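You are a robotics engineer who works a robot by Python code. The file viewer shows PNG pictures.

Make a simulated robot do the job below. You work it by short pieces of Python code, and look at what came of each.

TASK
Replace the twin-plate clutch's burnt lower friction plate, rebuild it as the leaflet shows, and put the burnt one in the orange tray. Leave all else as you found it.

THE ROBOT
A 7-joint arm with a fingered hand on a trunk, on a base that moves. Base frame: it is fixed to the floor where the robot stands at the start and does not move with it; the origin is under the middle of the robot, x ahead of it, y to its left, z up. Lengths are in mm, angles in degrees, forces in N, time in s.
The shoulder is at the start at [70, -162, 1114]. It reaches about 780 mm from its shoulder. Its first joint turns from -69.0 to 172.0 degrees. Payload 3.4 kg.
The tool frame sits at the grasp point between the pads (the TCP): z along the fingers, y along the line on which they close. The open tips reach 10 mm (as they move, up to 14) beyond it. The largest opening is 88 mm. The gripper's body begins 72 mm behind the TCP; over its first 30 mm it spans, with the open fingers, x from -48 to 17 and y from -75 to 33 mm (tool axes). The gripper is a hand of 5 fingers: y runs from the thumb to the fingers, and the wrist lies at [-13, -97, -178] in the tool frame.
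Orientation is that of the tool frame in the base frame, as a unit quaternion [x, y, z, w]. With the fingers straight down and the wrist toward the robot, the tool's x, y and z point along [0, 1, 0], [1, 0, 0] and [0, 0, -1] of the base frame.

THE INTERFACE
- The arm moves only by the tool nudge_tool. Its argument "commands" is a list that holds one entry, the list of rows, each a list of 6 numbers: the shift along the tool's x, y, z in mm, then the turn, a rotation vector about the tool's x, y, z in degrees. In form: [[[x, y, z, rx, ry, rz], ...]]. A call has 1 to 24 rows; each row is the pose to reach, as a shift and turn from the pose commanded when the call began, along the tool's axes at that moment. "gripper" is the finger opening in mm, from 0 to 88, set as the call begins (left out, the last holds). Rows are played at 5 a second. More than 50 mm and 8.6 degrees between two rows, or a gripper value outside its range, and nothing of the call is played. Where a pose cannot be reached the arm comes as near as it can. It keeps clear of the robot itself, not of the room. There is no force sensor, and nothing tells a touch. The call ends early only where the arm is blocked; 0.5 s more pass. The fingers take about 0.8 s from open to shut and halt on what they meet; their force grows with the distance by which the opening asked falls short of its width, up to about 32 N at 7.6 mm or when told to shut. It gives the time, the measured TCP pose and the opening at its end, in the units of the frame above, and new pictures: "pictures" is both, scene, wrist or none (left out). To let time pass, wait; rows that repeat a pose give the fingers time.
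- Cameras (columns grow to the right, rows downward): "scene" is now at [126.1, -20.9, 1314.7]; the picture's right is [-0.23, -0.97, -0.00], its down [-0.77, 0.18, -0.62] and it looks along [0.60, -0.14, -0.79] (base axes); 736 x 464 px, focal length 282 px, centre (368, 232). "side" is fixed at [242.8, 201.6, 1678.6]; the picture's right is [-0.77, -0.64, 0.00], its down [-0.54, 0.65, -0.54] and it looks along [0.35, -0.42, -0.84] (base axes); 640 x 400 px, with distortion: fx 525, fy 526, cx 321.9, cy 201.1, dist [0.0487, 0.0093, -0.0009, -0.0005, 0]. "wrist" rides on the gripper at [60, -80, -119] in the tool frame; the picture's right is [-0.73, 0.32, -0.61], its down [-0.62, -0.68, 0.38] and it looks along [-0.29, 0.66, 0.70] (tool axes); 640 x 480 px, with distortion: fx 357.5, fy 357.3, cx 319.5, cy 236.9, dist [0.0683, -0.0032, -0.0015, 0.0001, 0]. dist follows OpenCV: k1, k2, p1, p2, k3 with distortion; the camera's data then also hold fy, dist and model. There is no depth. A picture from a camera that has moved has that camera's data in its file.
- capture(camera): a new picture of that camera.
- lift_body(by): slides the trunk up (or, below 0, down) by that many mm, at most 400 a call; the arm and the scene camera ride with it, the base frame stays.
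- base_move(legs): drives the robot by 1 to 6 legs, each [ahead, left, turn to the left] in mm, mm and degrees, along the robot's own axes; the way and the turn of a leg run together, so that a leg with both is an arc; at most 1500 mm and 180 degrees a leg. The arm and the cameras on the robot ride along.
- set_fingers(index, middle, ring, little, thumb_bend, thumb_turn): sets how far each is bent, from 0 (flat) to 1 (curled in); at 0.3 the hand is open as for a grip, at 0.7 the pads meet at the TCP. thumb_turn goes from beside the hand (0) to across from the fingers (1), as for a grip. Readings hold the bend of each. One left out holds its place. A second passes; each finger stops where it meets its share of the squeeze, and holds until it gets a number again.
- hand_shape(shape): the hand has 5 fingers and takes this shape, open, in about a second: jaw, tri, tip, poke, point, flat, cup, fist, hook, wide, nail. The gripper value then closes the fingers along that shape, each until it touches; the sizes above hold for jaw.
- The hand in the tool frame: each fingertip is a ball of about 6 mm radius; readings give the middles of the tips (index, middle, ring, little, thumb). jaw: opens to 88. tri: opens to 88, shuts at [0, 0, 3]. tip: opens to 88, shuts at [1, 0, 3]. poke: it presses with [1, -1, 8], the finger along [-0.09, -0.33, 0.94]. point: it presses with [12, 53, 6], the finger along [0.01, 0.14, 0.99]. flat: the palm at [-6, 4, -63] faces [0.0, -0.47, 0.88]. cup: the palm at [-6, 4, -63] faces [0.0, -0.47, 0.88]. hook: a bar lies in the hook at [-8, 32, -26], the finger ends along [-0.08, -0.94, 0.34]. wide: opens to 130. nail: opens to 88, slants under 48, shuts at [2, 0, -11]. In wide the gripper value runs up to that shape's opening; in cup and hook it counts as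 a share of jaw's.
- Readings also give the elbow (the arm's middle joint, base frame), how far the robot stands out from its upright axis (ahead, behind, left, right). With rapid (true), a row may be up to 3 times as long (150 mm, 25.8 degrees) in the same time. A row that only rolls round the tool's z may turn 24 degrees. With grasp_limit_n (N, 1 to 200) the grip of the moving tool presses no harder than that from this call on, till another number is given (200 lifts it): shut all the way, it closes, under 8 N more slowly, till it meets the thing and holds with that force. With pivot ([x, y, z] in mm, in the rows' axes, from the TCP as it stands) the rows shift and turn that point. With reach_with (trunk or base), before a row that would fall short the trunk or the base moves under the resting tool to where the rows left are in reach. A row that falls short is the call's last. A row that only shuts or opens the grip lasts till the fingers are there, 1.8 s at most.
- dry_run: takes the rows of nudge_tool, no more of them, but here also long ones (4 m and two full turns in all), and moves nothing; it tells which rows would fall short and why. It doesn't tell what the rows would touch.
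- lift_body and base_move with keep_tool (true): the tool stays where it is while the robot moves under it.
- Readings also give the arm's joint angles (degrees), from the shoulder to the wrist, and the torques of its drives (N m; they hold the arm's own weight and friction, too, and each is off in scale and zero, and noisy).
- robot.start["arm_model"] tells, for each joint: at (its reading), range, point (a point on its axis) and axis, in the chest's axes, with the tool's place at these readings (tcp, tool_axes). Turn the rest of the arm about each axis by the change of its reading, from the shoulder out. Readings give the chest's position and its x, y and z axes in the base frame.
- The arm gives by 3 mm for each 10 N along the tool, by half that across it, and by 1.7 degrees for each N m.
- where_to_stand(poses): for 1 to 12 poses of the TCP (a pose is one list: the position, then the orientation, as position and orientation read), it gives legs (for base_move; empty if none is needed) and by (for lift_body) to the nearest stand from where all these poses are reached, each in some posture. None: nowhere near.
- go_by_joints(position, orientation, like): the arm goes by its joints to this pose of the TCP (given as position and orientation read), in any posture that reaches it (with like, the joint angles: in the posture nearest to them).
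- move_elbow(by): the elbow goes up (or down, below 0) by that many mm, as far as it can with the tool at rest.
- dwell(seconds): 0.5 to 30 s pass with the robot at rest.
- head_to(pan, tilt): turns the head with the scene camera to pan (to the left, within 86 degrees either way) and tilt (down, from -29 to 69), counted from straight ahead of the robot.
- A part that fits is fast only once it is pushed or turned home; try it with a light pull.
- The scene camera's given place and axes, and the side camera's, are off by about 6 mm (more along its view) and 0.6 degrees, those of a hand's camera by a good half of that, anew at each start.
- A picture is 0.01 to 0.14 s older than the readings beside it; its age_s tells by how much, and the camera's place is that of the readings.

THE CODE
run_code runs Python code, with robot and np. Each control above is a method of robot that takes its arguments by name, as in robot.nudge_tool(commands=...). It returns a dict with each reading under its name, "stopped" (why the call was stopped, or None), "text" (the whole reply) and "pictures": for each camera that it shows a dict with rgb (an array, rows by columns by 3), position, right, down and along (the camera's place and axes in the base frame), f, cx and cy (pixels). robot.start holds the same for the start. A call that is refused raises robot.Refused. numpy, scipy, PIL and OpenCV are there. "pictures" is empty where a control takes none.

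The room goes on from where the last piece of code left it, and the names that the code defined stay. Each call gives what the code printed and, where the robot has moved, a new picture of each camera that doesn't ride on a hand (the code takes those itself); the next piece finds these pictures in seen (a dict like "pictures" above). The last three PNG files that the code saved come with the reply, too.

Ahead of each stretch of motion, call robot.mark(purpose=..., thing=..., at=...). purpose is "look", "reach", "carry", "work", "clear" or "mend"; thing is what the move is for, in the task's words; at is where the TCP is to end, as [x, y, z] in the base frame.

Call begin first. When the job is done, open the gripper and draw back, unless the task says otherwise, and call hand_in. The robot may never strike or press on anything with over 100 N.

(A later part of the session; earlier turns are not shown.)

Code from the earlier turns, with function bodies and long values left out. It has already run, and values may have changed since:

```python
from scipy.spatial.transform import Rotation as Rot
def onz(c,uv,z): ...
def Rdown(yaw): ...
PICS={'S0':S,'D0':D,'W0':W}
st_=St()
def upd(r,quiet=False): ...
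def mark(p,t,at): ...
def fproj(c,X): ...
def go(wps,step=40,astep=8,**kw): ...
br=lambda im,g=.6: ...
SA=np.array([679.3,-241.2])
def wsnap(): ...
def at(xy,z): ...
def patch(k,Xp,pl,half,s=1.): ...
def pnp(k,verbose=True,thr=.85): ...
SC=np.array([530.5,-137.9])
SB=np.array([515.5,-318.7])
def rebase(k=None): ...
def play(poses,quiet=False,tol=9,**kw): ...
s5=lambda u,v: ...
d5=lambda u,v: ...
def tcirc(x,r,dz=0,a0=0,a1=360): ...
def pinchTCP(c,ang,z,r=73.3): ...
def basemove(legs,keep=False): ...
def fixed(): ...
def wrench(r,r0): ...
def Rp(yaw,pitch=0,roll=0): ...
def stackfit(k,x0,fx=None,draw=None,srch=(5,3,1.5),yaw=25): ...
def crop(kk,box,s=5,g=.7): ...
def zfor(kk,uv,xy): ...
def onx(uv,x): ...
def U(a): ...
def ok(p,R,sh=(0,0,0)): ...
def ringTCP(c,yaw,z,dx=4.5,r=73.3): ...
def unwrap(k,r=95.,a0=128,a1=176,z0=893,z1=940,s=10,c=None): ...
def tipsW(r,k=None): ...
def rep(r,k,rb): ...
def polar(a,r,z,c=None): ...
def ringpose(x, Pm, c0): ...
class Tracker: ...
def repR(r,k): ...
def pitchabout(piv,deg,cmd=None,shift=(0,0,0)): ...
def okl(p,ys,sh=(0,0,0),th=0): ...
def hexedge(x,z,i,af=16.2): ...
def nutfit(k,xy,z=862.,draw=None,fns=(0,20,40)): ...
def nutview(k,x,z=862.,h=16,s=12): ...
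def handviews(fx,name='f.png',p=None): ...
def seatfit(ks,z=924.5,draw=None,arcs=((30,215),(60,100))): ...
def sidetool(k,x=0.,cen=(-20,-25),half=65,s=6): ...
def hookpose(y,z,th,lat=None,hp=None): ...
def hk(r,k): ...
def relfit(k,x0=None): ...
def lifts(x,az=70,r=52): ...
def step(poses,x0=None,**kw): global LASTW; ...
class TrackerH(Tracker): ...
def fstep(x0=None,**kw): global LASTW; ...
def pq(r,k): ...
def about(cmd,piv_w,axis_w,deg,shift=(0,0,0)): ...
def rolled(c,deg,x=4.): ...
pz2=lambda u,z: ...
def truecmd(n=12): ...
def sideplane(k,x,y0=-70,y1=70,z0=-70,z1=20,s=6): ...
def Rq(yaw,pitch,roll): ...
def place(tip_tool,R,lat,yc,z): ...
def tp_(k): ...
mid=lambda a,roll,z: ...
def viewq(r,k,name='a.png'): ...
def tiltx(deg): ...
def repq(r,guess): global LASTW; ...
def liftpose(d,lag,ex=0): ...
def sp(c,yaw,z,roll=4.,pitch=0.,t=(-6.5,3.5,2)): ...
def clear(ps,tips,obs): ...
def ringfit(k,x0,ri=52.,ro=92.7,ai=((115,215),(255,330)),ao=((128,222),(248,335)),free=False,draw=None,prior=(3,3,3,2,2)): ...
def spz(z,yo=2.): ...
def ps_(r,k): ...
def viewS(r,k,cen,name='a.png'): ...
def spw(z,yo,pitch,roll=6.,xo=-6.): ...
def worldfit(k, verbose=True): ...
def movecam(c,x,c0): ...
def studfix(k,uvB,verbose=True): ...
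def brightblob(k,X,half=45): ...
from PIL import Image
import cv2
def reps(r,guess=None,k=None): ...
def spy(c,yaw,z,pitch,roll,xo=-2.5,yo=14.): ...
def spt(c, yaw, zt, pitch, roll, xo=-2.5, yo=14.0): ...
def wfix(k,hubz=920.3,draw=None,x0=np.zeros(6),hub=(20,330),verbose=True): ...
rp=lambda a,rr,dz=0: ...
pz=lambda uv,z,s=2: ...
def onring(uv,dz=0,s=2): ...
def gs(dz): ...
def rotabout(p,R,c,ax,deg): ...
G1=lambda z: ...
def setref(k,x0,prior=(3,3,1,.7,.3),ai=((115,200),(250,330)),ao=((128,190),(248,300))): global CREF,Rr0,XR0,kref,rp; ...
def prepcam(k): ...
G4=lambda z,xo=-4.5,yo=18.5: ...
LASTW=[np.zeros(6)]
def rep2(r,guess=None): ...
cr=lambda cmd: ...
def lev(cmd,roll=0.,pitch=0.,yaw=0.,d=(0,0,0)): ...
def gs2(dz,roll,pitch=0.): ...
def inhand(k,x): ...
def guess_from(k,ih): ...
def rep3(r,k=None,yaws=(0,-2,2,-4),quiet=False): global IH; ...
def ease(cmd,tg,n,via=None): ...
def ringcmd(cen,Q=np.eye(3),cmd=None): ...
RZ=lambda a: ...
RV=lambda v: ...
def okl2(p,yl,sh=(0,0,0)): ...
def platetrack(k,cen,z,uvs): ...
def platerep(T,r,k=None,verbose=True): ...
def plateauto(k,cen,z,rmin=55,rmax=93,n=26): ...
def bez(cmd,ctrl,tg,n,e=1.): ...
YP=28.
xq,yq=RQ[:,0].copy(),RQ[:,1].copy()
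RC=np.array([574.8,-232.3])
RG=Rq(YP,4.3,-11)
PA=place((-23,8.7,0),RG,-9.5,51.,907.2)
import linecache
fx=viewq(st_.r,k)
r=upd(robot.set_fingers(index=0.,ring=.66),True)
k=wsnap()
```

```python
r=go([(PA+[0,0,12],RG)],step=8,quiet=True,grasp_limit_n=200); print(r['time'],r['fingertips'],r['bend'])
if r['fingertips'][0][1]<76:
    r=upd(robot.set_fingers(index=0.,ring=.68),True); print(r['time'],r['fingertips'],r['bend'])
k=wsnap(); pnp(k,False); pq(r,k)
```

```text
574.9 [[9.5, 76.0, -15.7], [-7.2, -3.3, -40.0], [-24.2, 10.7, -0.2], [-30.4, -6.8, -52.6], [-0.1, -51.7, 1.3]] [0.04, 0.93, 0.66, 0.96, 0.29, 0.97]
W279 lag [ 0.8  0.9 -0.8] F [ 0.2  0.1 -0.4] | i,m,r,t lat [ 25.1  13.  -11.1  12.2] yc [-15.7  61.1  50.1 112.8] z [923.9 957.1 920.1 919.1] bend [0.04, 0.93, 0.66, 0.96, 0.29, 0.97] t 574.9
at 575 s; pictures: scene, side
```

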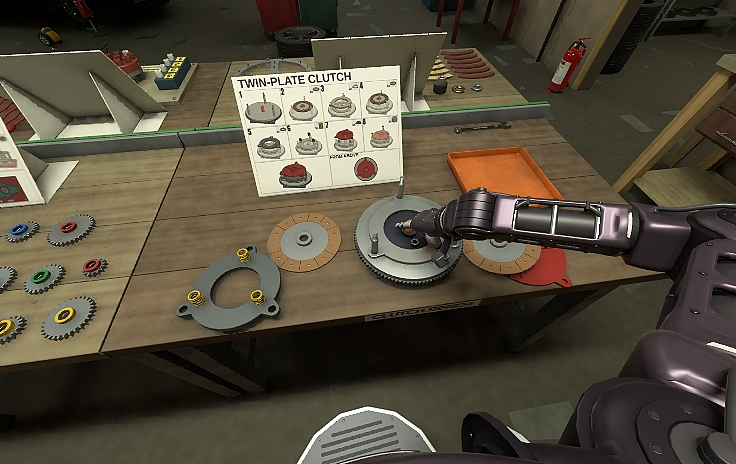

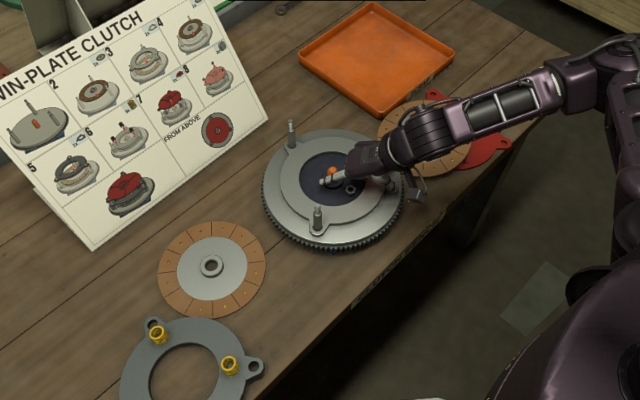

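```python
rb=st_.r
mark('reach','intermediate ring',PA)
r=go([(PA+[0,0,3],RG),(PA+[0,0,-1.2]-1.0*yq,RG)],step=6,quiet=True)
k=wsnap(); pnp(k,False); pq(r,k); print(r['fingertips']); wfix(k,hubz=908.3); pq(r,k)
print(ringfit(k,[574.9,-232.4,908.3,0,0],ri=60,ro=94,ai=((115,200),(30,110)),ao=((128,198),),free=True,draw=('b.png',1000),prior=(3,3,.5,.5,.5)))
fx=viewq(r,k)
```

```text
W280 lag [ 0.3  0.3 -0.4] F [ 0.1 -1.9  1.5] | i,m,r,t lat [ 26.4  13.3 -11.1  12.5] yc [-20.3  61.4  51.5 113. ] z [914.4 943.5 907.  905.5] bend [0.0, 0.93, 0.66, 0.96, 0.29, 0.97] t 576.0
[[9.7, 80.5, -20.3], [-7.2, -3.3, -40.0], [-24.6, 9.5, -0.5], [-30.4, -6.8, -52.6], [-0.1, -51.7, 1.3]]
W280 wfix [-0.23  0.68 -1.31  0.01  0.01  0.  ] 0 0 3:0.10 10:0.11 tcp-reading [ 0.3 -0.7  2.6] tcp-cmd [-0.  -1.   1.7]
W280 lag [ 0.   1.  -1.7] F [ 0.1 -1.9  1.5] | i,m,r,t lat [ 25.6  12.6 -11.8  11.9] yc [-20.2  61.6  51.6 113.2] z [915.7 944.8 908.3 906.8] bend [0.0, 0.93, 0.66, 0.96, 0.29, 0.97] t 576.0
(array([ 576.52, -232.29,  908.42,   -0.3 ,    0.13,   60.3 ,   94.42]), '11:0.14 16:0.13 10:0.15')
at 576 s; pictures: scene, side, b.png, a.png
```

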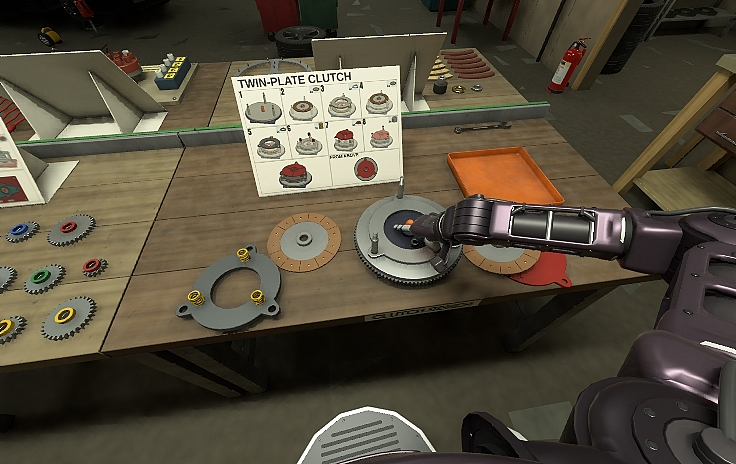

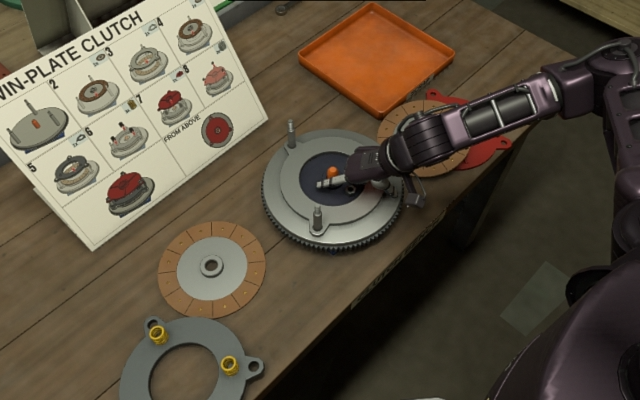

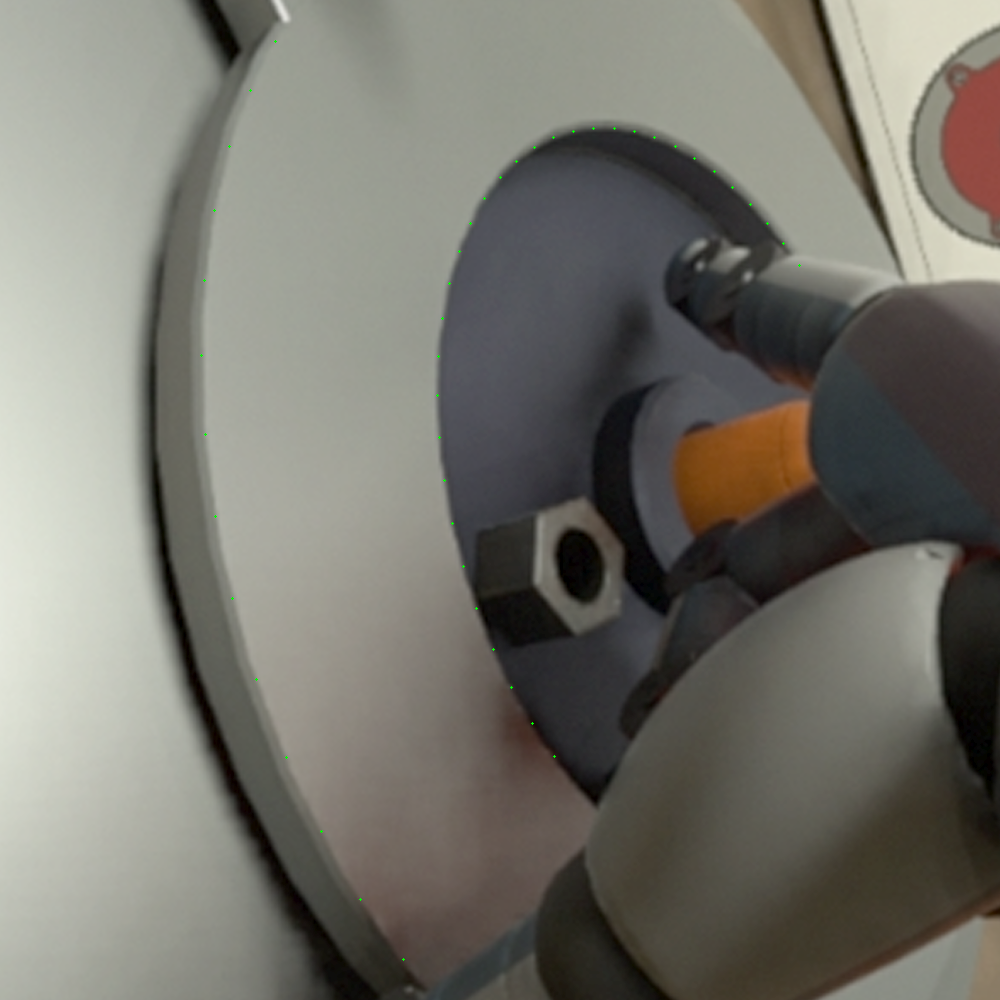

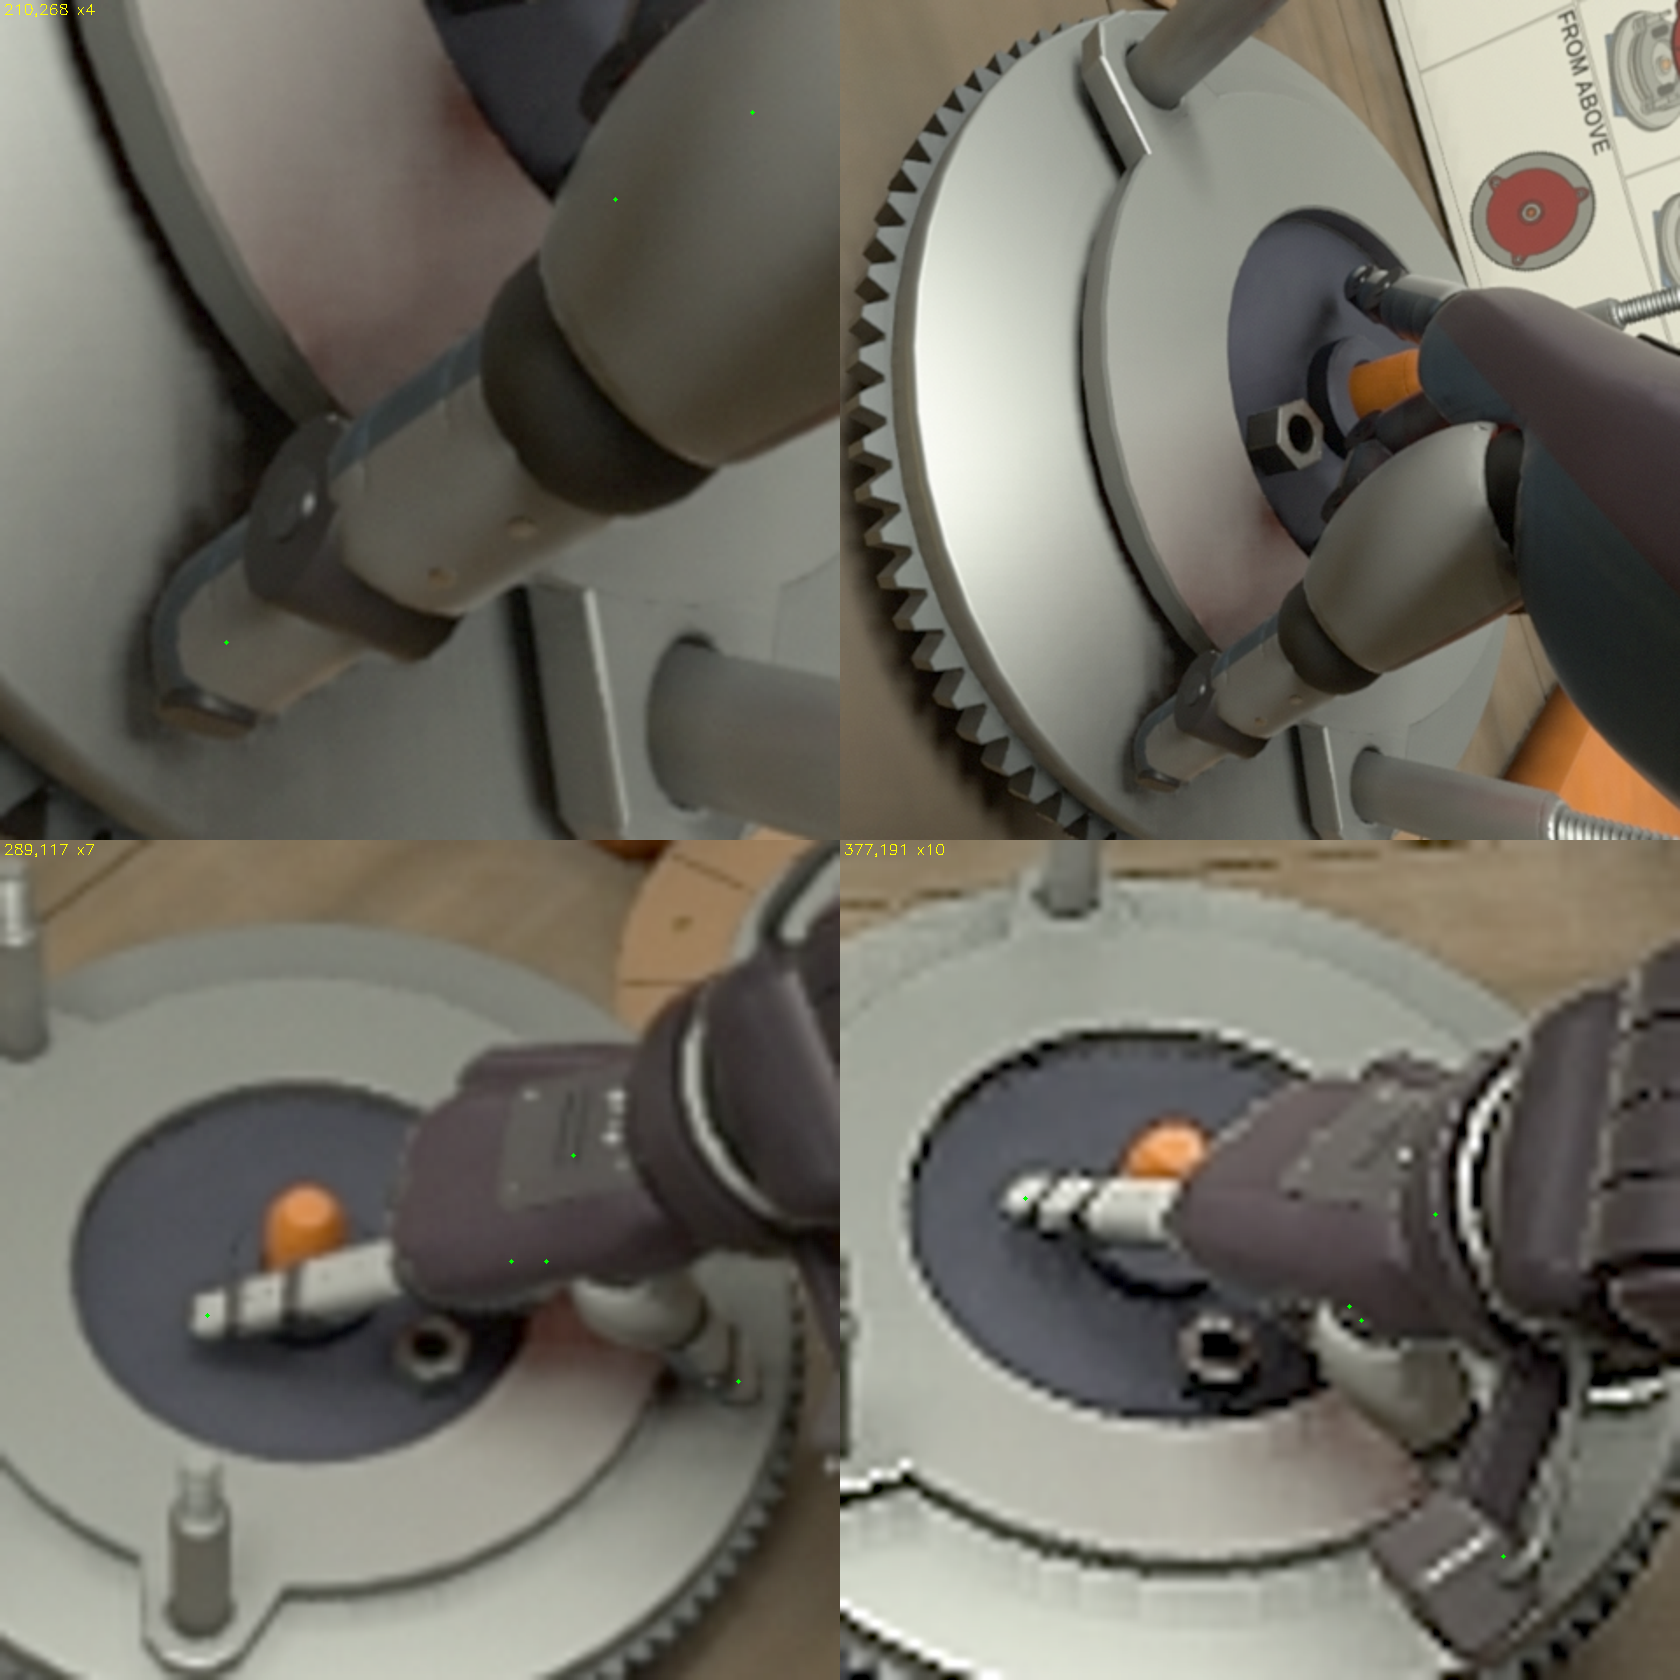

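```python
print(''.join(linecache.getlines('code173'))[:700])
k=wsnap(); pnp(k); kref=k; c=PICS[k]
XI0,info=ringfit(k,[574.9,-232.4,908.3,0,0],ri=60.2,ro=94.3,ai=((115,200),(30,110)),ao=((128,198),),prior=(3,3,.3,.3,.3)); print(XI0,info)
im=br(c['rgb'],.7); im=np.array(Image.fromarray(im).resize((1280,960),Image.BICUBIC))
ptsW=[polar(a,131,886) for a in (128,138,148,158,168,178,186,192)]+[polar(a,19.8,908.3) for a in (100,130,160)]+[at(SC,z)+7*U(b) for z in (935,) for b in (100,250)]+[at(SB,z)+7*U(b) for z in (930,950) for b in (100,280)]
ptsR=[polar(a,94.3,908.3) for a in (132,142,152,162,172,182,192)]+[polar(a,60.2,908.3) for a in (45,60,75,90,110,130,150,165,200)]+[at(SC,908.3)+15*U(b) for b in (140,190)]+[polar(125.5,94.5,908.3)]+[at(SB,908.3)+16*U(b) for b in (130,180)]
for P_,col in ((ptsW,(0,255,0)),(ptsR,(255,0,255))):
    for u in fproj(c,np.array(P_)): cv2.circle(im,(int(u[0]*2+.5),int(u[1]*2+.5)),8,col,1)
Image.fromarray(im).save('a.png')
```

```text
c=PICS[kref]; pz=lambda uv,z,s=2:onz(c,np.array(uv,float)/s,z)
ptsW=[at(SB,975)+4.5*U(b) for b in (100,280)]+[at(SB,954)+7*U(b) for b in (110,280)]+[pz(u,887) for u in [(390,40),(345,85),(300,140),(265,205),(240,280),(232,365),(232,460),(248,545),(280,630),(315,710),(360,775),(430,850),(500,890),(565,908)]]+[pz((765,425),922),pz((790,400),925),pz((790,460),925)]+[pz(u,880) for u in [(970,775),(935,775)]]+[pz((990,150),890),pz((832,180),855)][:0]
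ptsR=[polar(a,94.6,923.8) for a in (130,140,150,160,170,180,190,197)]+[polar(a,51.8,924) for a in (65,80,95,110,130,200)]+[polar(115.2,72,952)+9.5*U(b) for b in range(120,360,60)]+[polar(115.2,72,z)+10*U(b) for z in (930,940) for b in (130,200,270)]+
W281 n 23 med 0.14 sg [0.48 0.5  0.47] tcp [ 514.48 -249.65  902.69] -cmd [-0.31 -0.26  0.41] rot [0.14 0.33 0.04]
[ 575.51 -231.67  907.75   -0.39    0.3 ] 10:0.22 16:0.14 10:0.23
at 576 s; pictures: a.png
```

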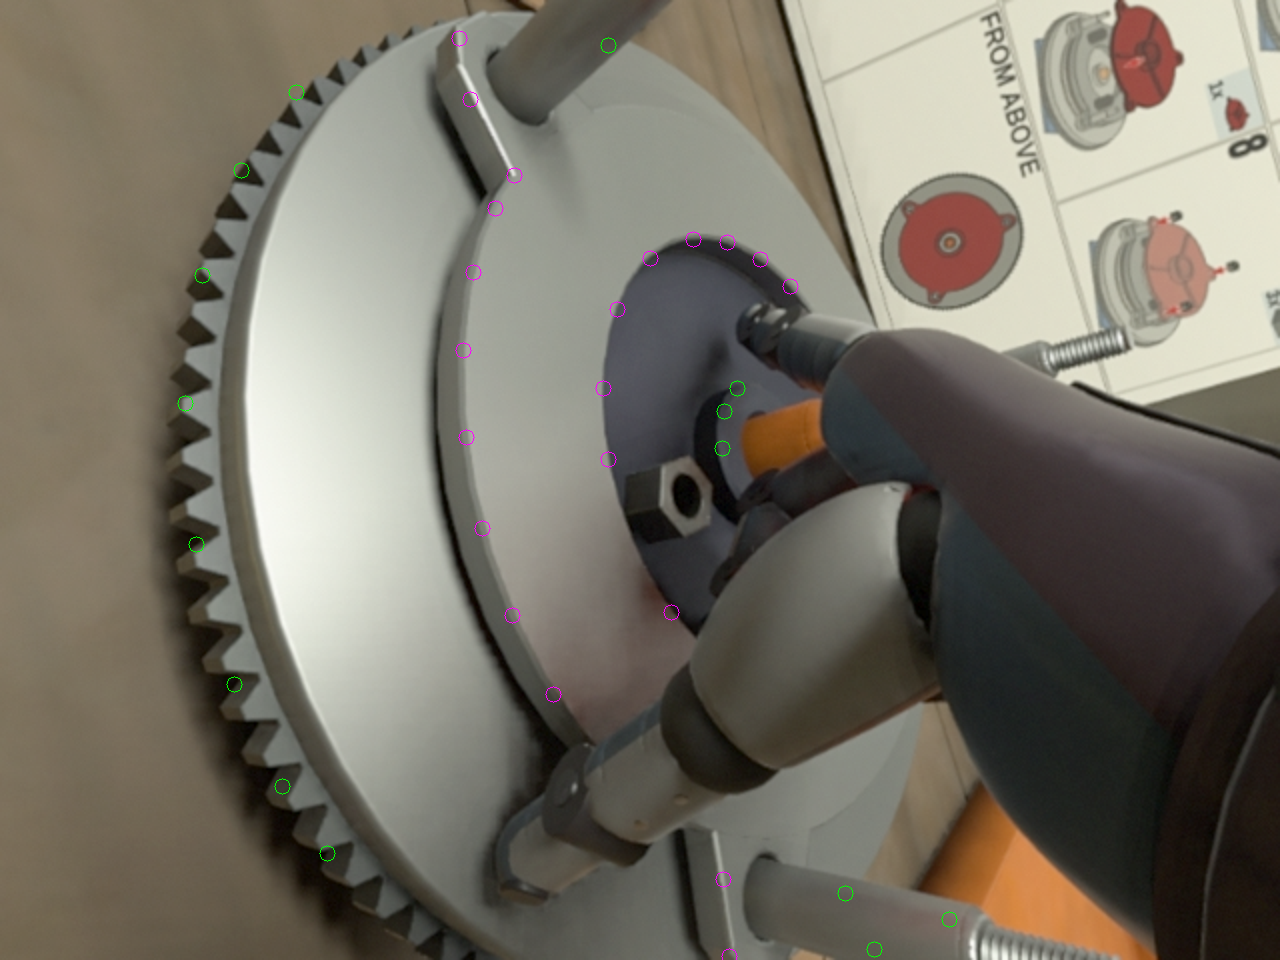

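```python
c=PICS[kref]; pz=lambda uv,z,s=2:onz(c,np.array(uv,float)/s,z)
ptsW=[pz(u,887) for u in [(345,70),(300,100),(250,165),(215,260),(192,380),(195,500),(220,630),(265,745),(330,845),(400,915)]]+[polar(a,19.8,908.3) for a in (130,160)]+[pz((752,440),915)]+[at(SB,954)+5*U(b) for b in (140,)]+[at(SA,955),at(SA,972)]
TW=Tracker(kref,ptsW,at(RC,904)); TR=Tracker(kref,[p_ for i,p_ in enumerate(ptsR) if i not in (15,20)],at(RC,904))
AXT=Rdown(YP)[:,0]; PIVF=polar(YP,92,900.3)
def tiltx(deg): v=np.radians(deg)*AXT; return np.r_[np.cross(v,at(RC,904)-PIVF),np.degrees(v)]
def repq(r,guess):
    global LASTW
    k=wsnap(); pnp(k,False); c=PICS[k]; xw,ew=TW.fit(k,np.zeros(6))
    Rw=Rot.from_rotvec(np.radians(TW.x[3:])).as_matrix(); c['position']=Rw.T@(c['position']-TW.c0-TW.x[:3])+TW.c0
    for n in ('right','down','along'): c[n]=Rw.T@c[n]
    best=min((TR.fit(k,tiltx(g))[::-1]+(TR.x.copy(),) for g in guess),key=lambda t:t[0]); e,x,TR.x=best; pq(r,k); LASTW=k
    T=tipsW(r,k); Rr=Rot.from_rotvec(np.radians(TR.x[3:])).as_matrix(); Tl=(T-TR.c0-TR.x[:3])@Rr+TR.c0
    L=lambda a,rr:round(float((ringpose(TR.x,polar(a,rr,900.3)[None],TR.c0)[0]-polar(a,rr,900.3))[2]),1)
    print('   ring',x,e,ew,'lift: pinch',L(YP+180,60),'nut',L(191,60),'far',L(YP,92),'| ringf,thumb on ring z',np.round(Tl[[2,4],2],1),'rho',np.round(np.linalg.norm(Tl[[2,4],:2]-RC,axis=1),1),np.array(r['fingertips'])[[2,4]].tolist()); return k
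p0=st_.cmd[0].copy()
mark('reach','intermediate ring',p0-16*yq+[0,0,2.6])
r=play([(p0-4*yq+[0,0,-.3],RG),(p0-9*yq+[0,0,.8],RG),(p0-14*yq+[0,0,2.],RG),(p0-16*yq+[0,0,2.4],RG)],quiet=True,tol=14); k=repq(r,(0,))
fx=viewq(r,k)
```

```text
W282 lag [-2.9 -2.6 -0.4] F [-0.7 -9.7  4.1] | i,m,r,t lat [28.4 14.4 -9.5 13.4] yc [ -9.1  73.3  57.6 124.8] z [918.2 945.9 907.4 907.8] bend [0.0, 0.93, 0.61, 0.96, 0.29, 0.97] t 577.1
   ring [-0.84 -0.92  0.19 -0.12 -0.05 -0.27] 0.033 0.076 lift: pinch 0.2 nut 0.2 far 0.2 | ringf,thumb on ring z [907.2 907.6] rho [ 57.1 124.4] [[-23.8, 15.2, 0.9], [-0.1, -51.7, 1.3]]
at 577 s; pictures: scene, side, a.png
```

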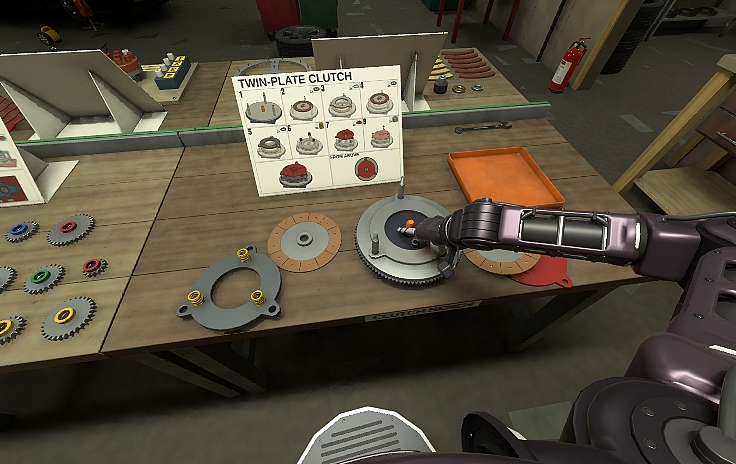

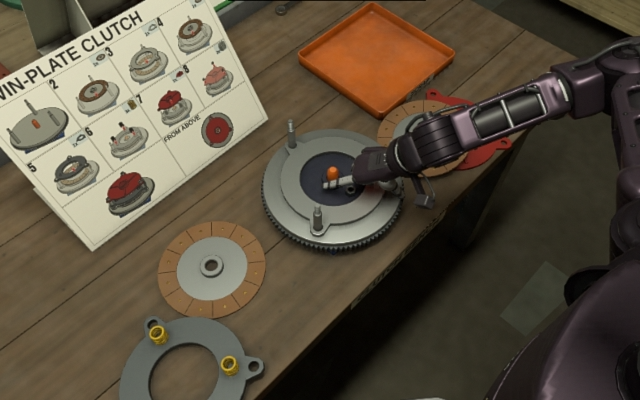

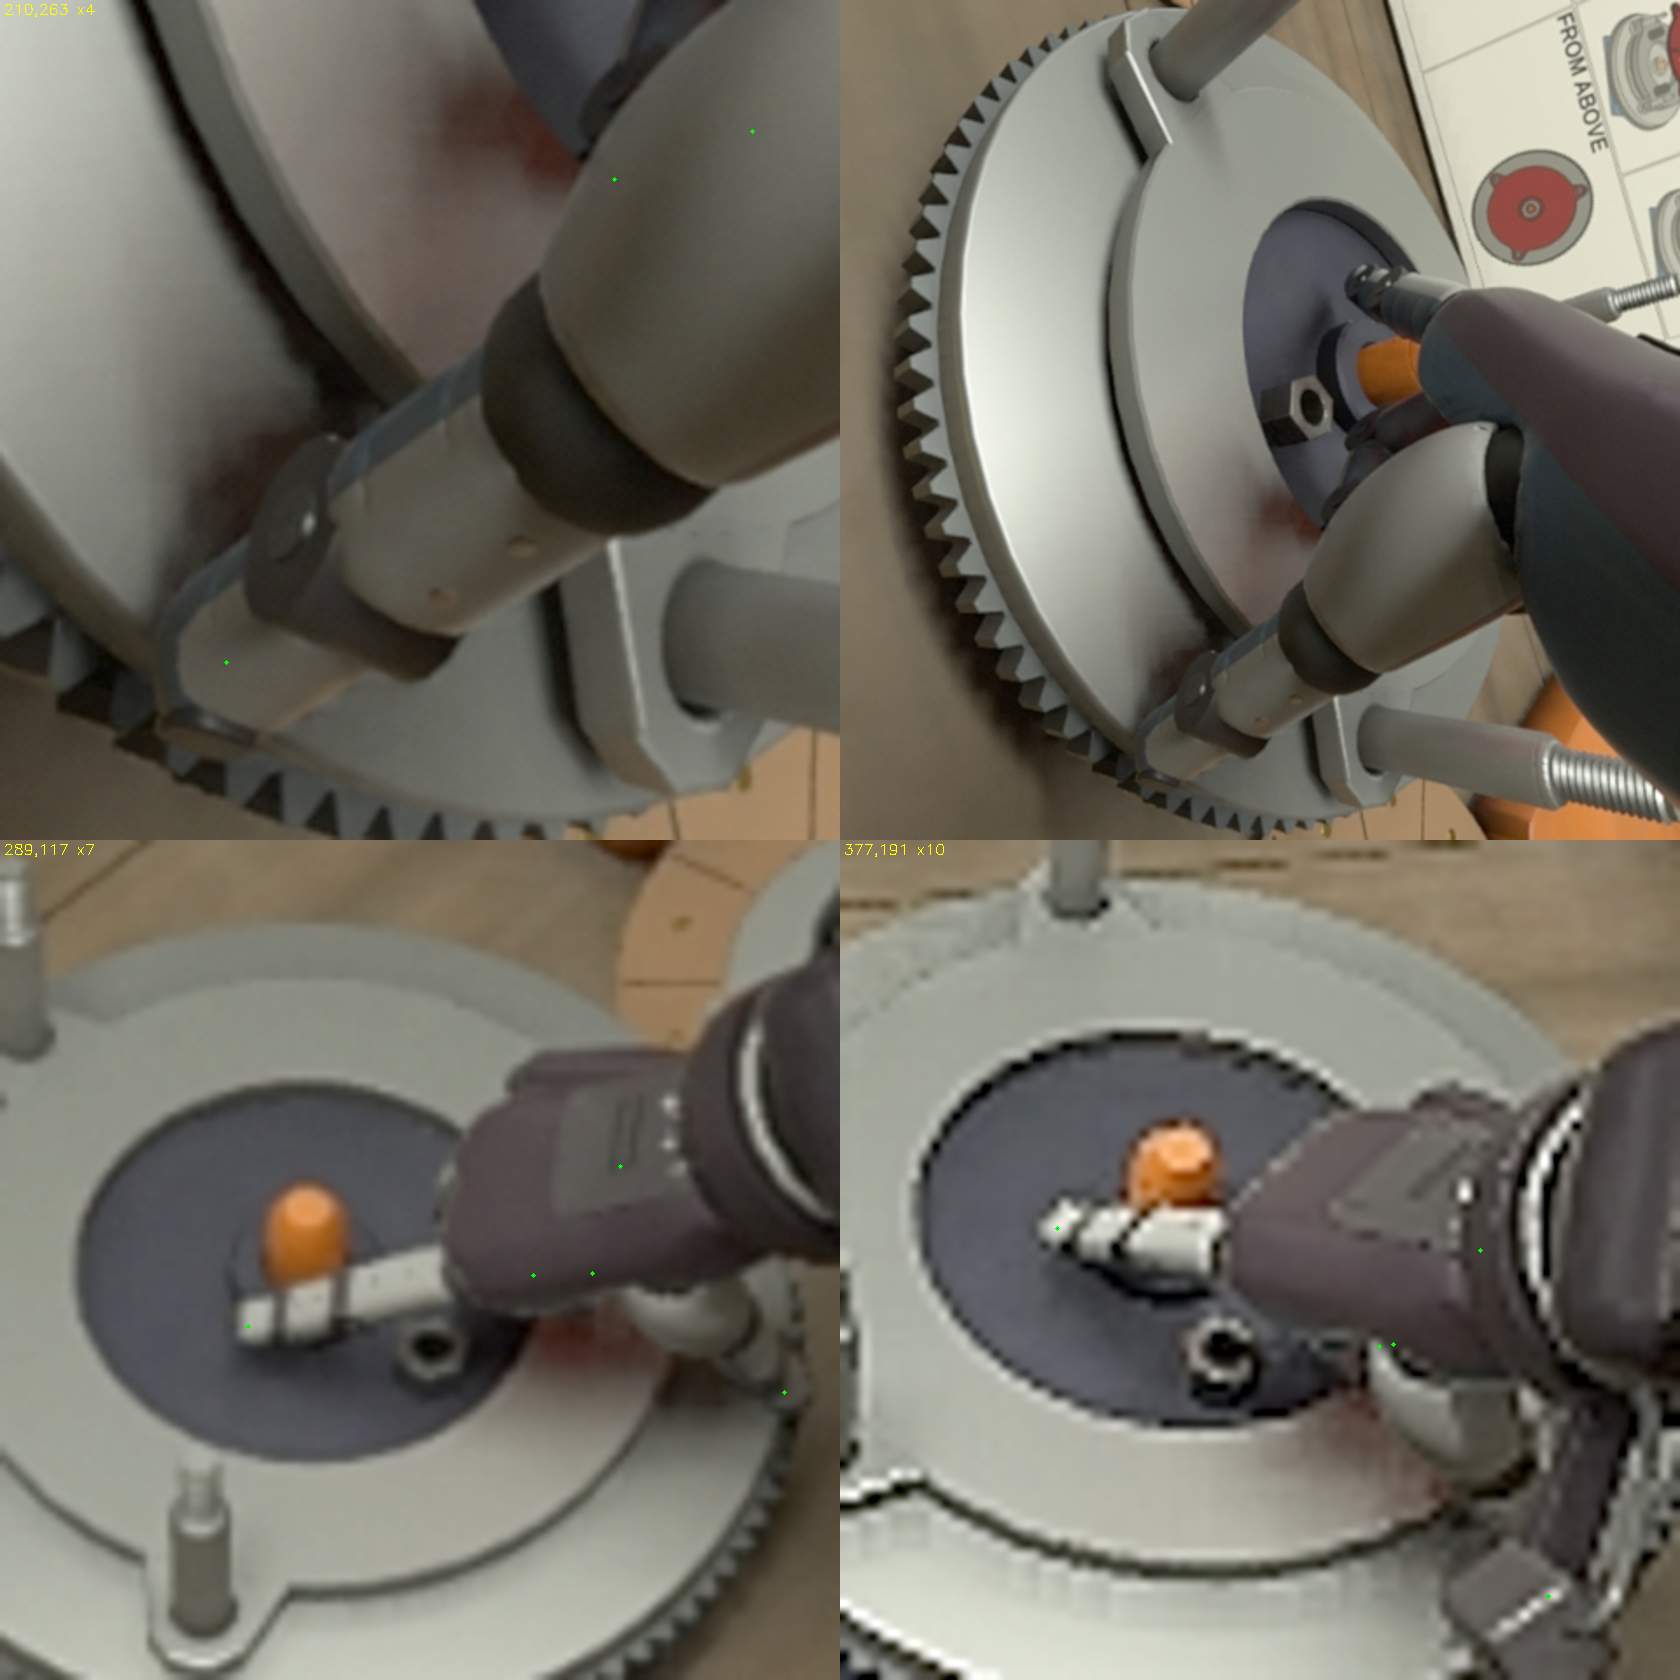

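```python
r=upd(robot.set_fingers(thumb_bend=.66),True); k=repq(r,(0,)); print(r['fingertips'])
fx=viewq(r,k)
```

```text
W283 lag [ 4.1  0.7 -1.1] F [-1.6  3.9 -0.9] | i,m,r,t lat [29.1 14.8 -9.9 14.7] yc [-1.3 80.9 56.5 96.6] z [918.5 946.5 906.2 902.9] bend [0.01, 0.93, 0.53, 0.96, 0.66, 1.0] t 578.4
   ring [-0.09 -0.77  0.42 -0.24 -0.08 -0.72] 0.05 0.095 lift: pinch 0.5 nut 0.4 far 0.4 | ringf,thumb on ring z [905.7 902.5] rho [56.8 97.4] [[-24.6, 24.1, 2.2], [1.2, -15.4, 4.0]]
[[10.0, 81.1, -21.7], [-7.2, -3.3, -40.0], [-24.6, 24.1, 2.2], [-30.4, -6.8, -52.6], [1.2, -15.4, 4.0]]
at 578 s; pictures: scene, side, a.png
```

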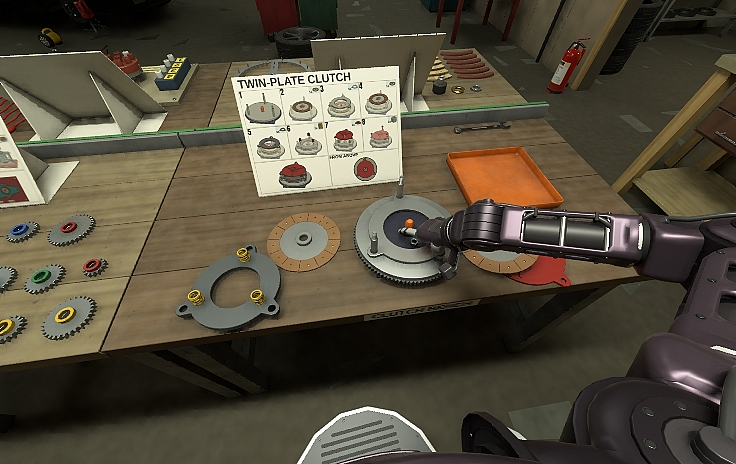

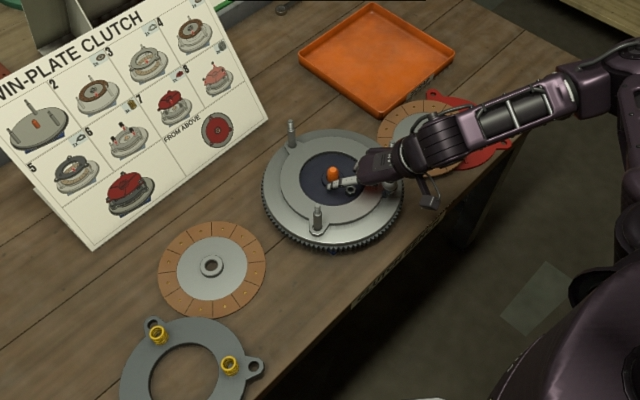

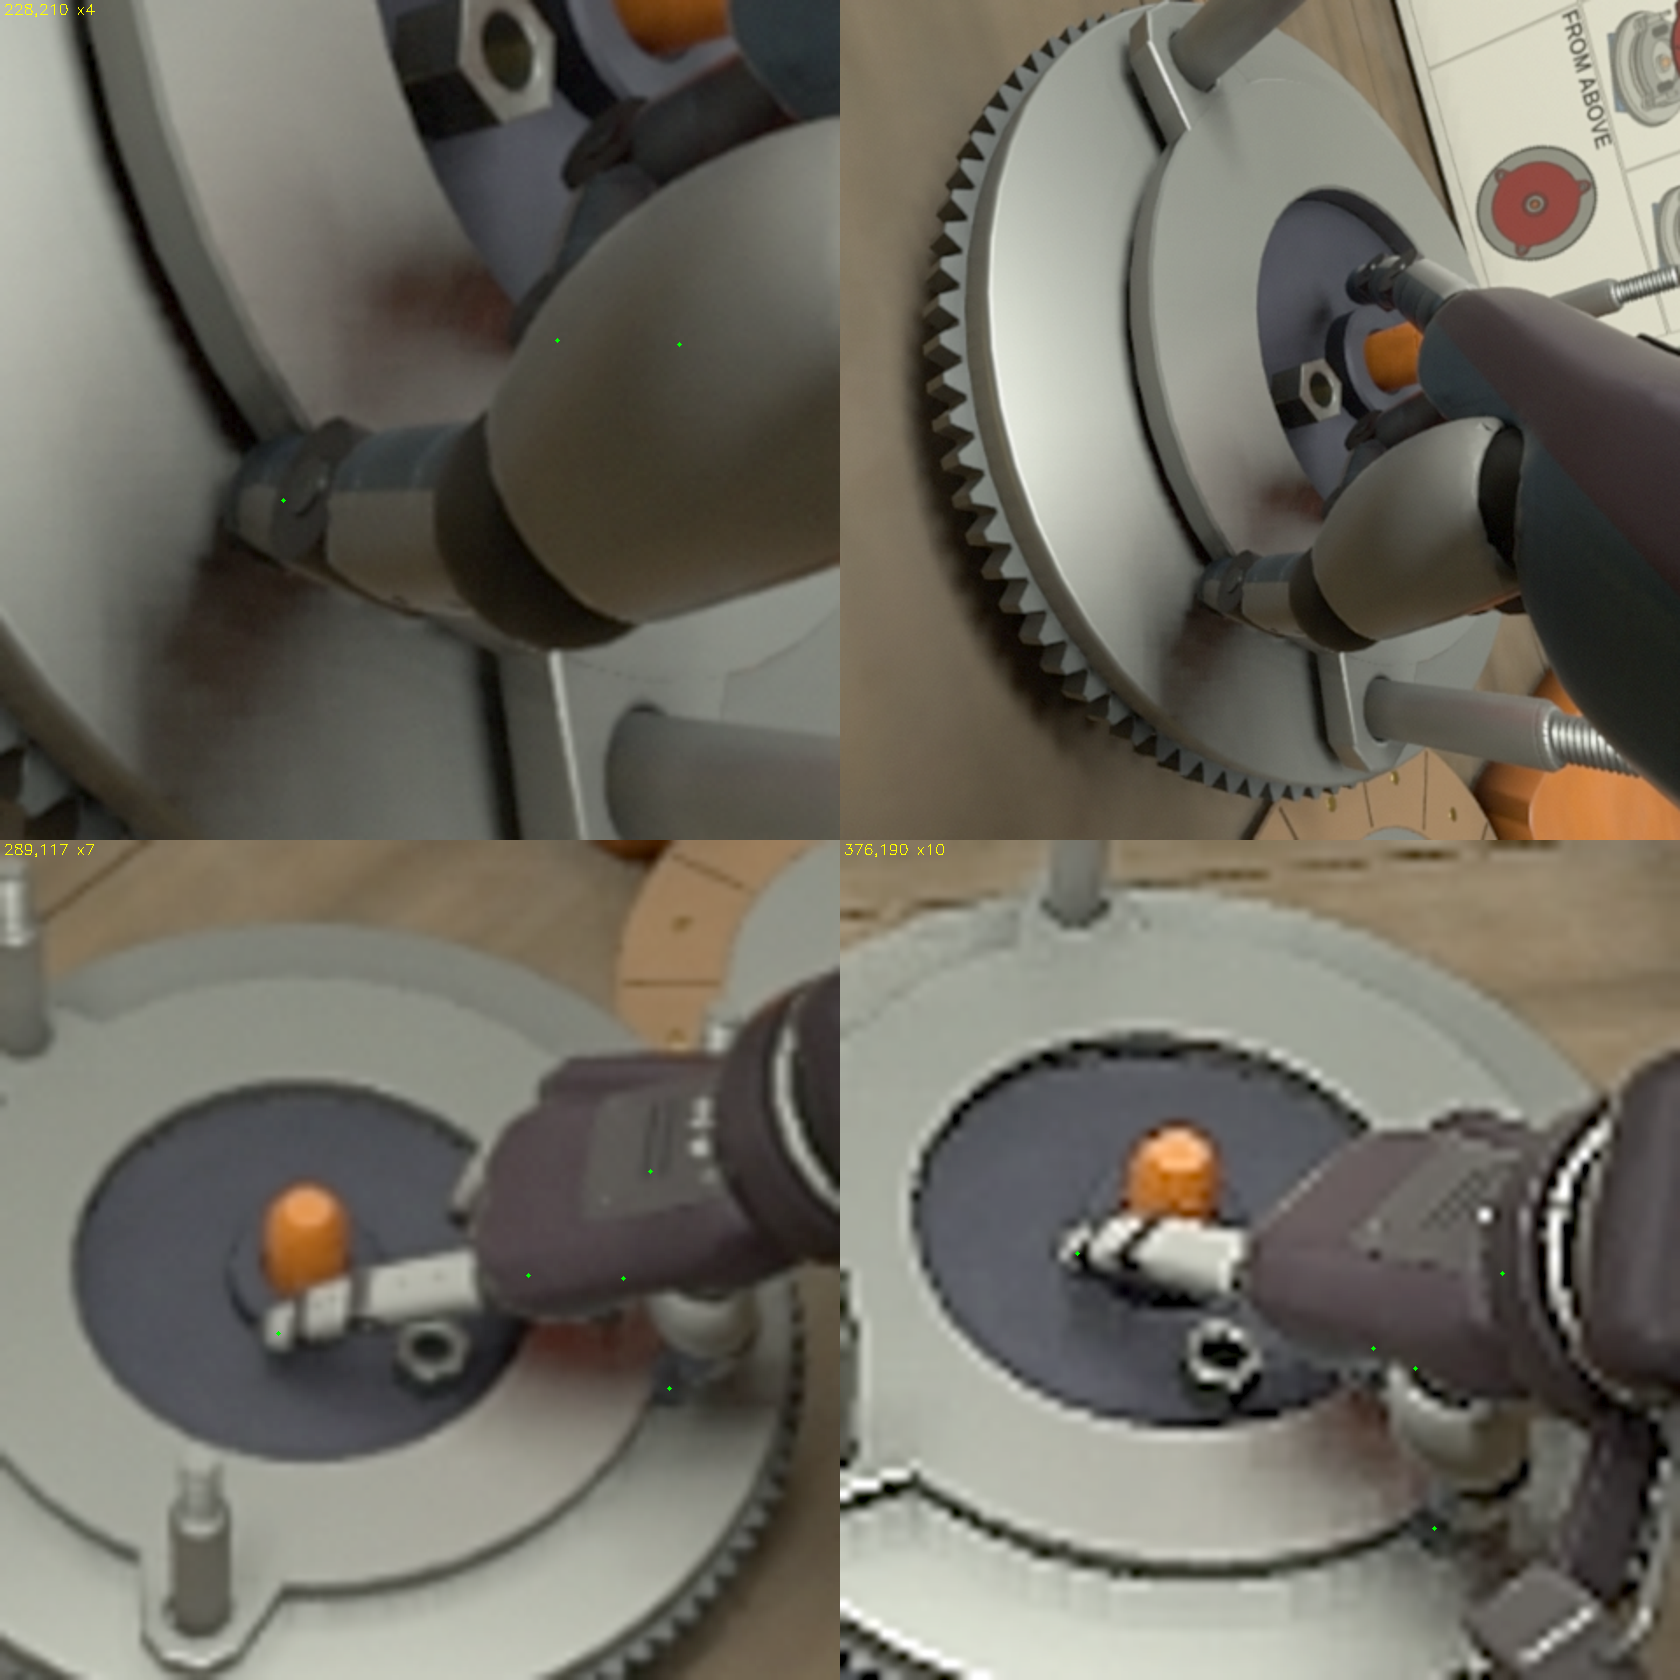

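```python
cg=(st_.cmd[0]+1.3*xq-3.3*yq,RG.copy())
def liftpose(d,lag,ex=0):
    c_=about(cg,PIVF,AXT,d,(0,0,lag)); return about(c_,c_[0]+c_[1]@np.array([-24.6,24.5,2.5]),AXT,ex)
mark('work','intermediate ring',liftpose(5.5,4,2)[0])
r=play([liftpose(0,.5,.6),liftpose(0,1.8,1.3),liftpose(.3,2.8,2.),liftpose(.8,3.3,2.),liftpose(1.3,3.5,2.),liftpose(1.3,3.5,2.)],quiet=True,tol=16); k=repq(r,(0,.7,1.4))
fx=viewq(r,k)
```

```text
W284 lag [3.9 1.  3.4] F [-1.6  5.9  5.7] | i,m,r,t lat [ 30.3  15.8 -10.3  16.7] yc [ 2.2 81.7 56.8 94.7] z [917.  950.3 907.6 908.2] bend [0.01, 0.93, 0.5, 0.96, 0.39, 1.0] t 579.7
   ring [ 0.74 -0.71  0.54 -0.4   0.08 -0.34] 0.036 0.084 lift: pinch 0.8 nut 0.7 far 0.1 | ringf,thumb on ring z [906.7 907.3] rho [57.9 96.7] [[-25.7, 27.0, 3.2], [2.1, -10.4, 2.5]]
at 580 s; pictures: scene, side, a.png
```

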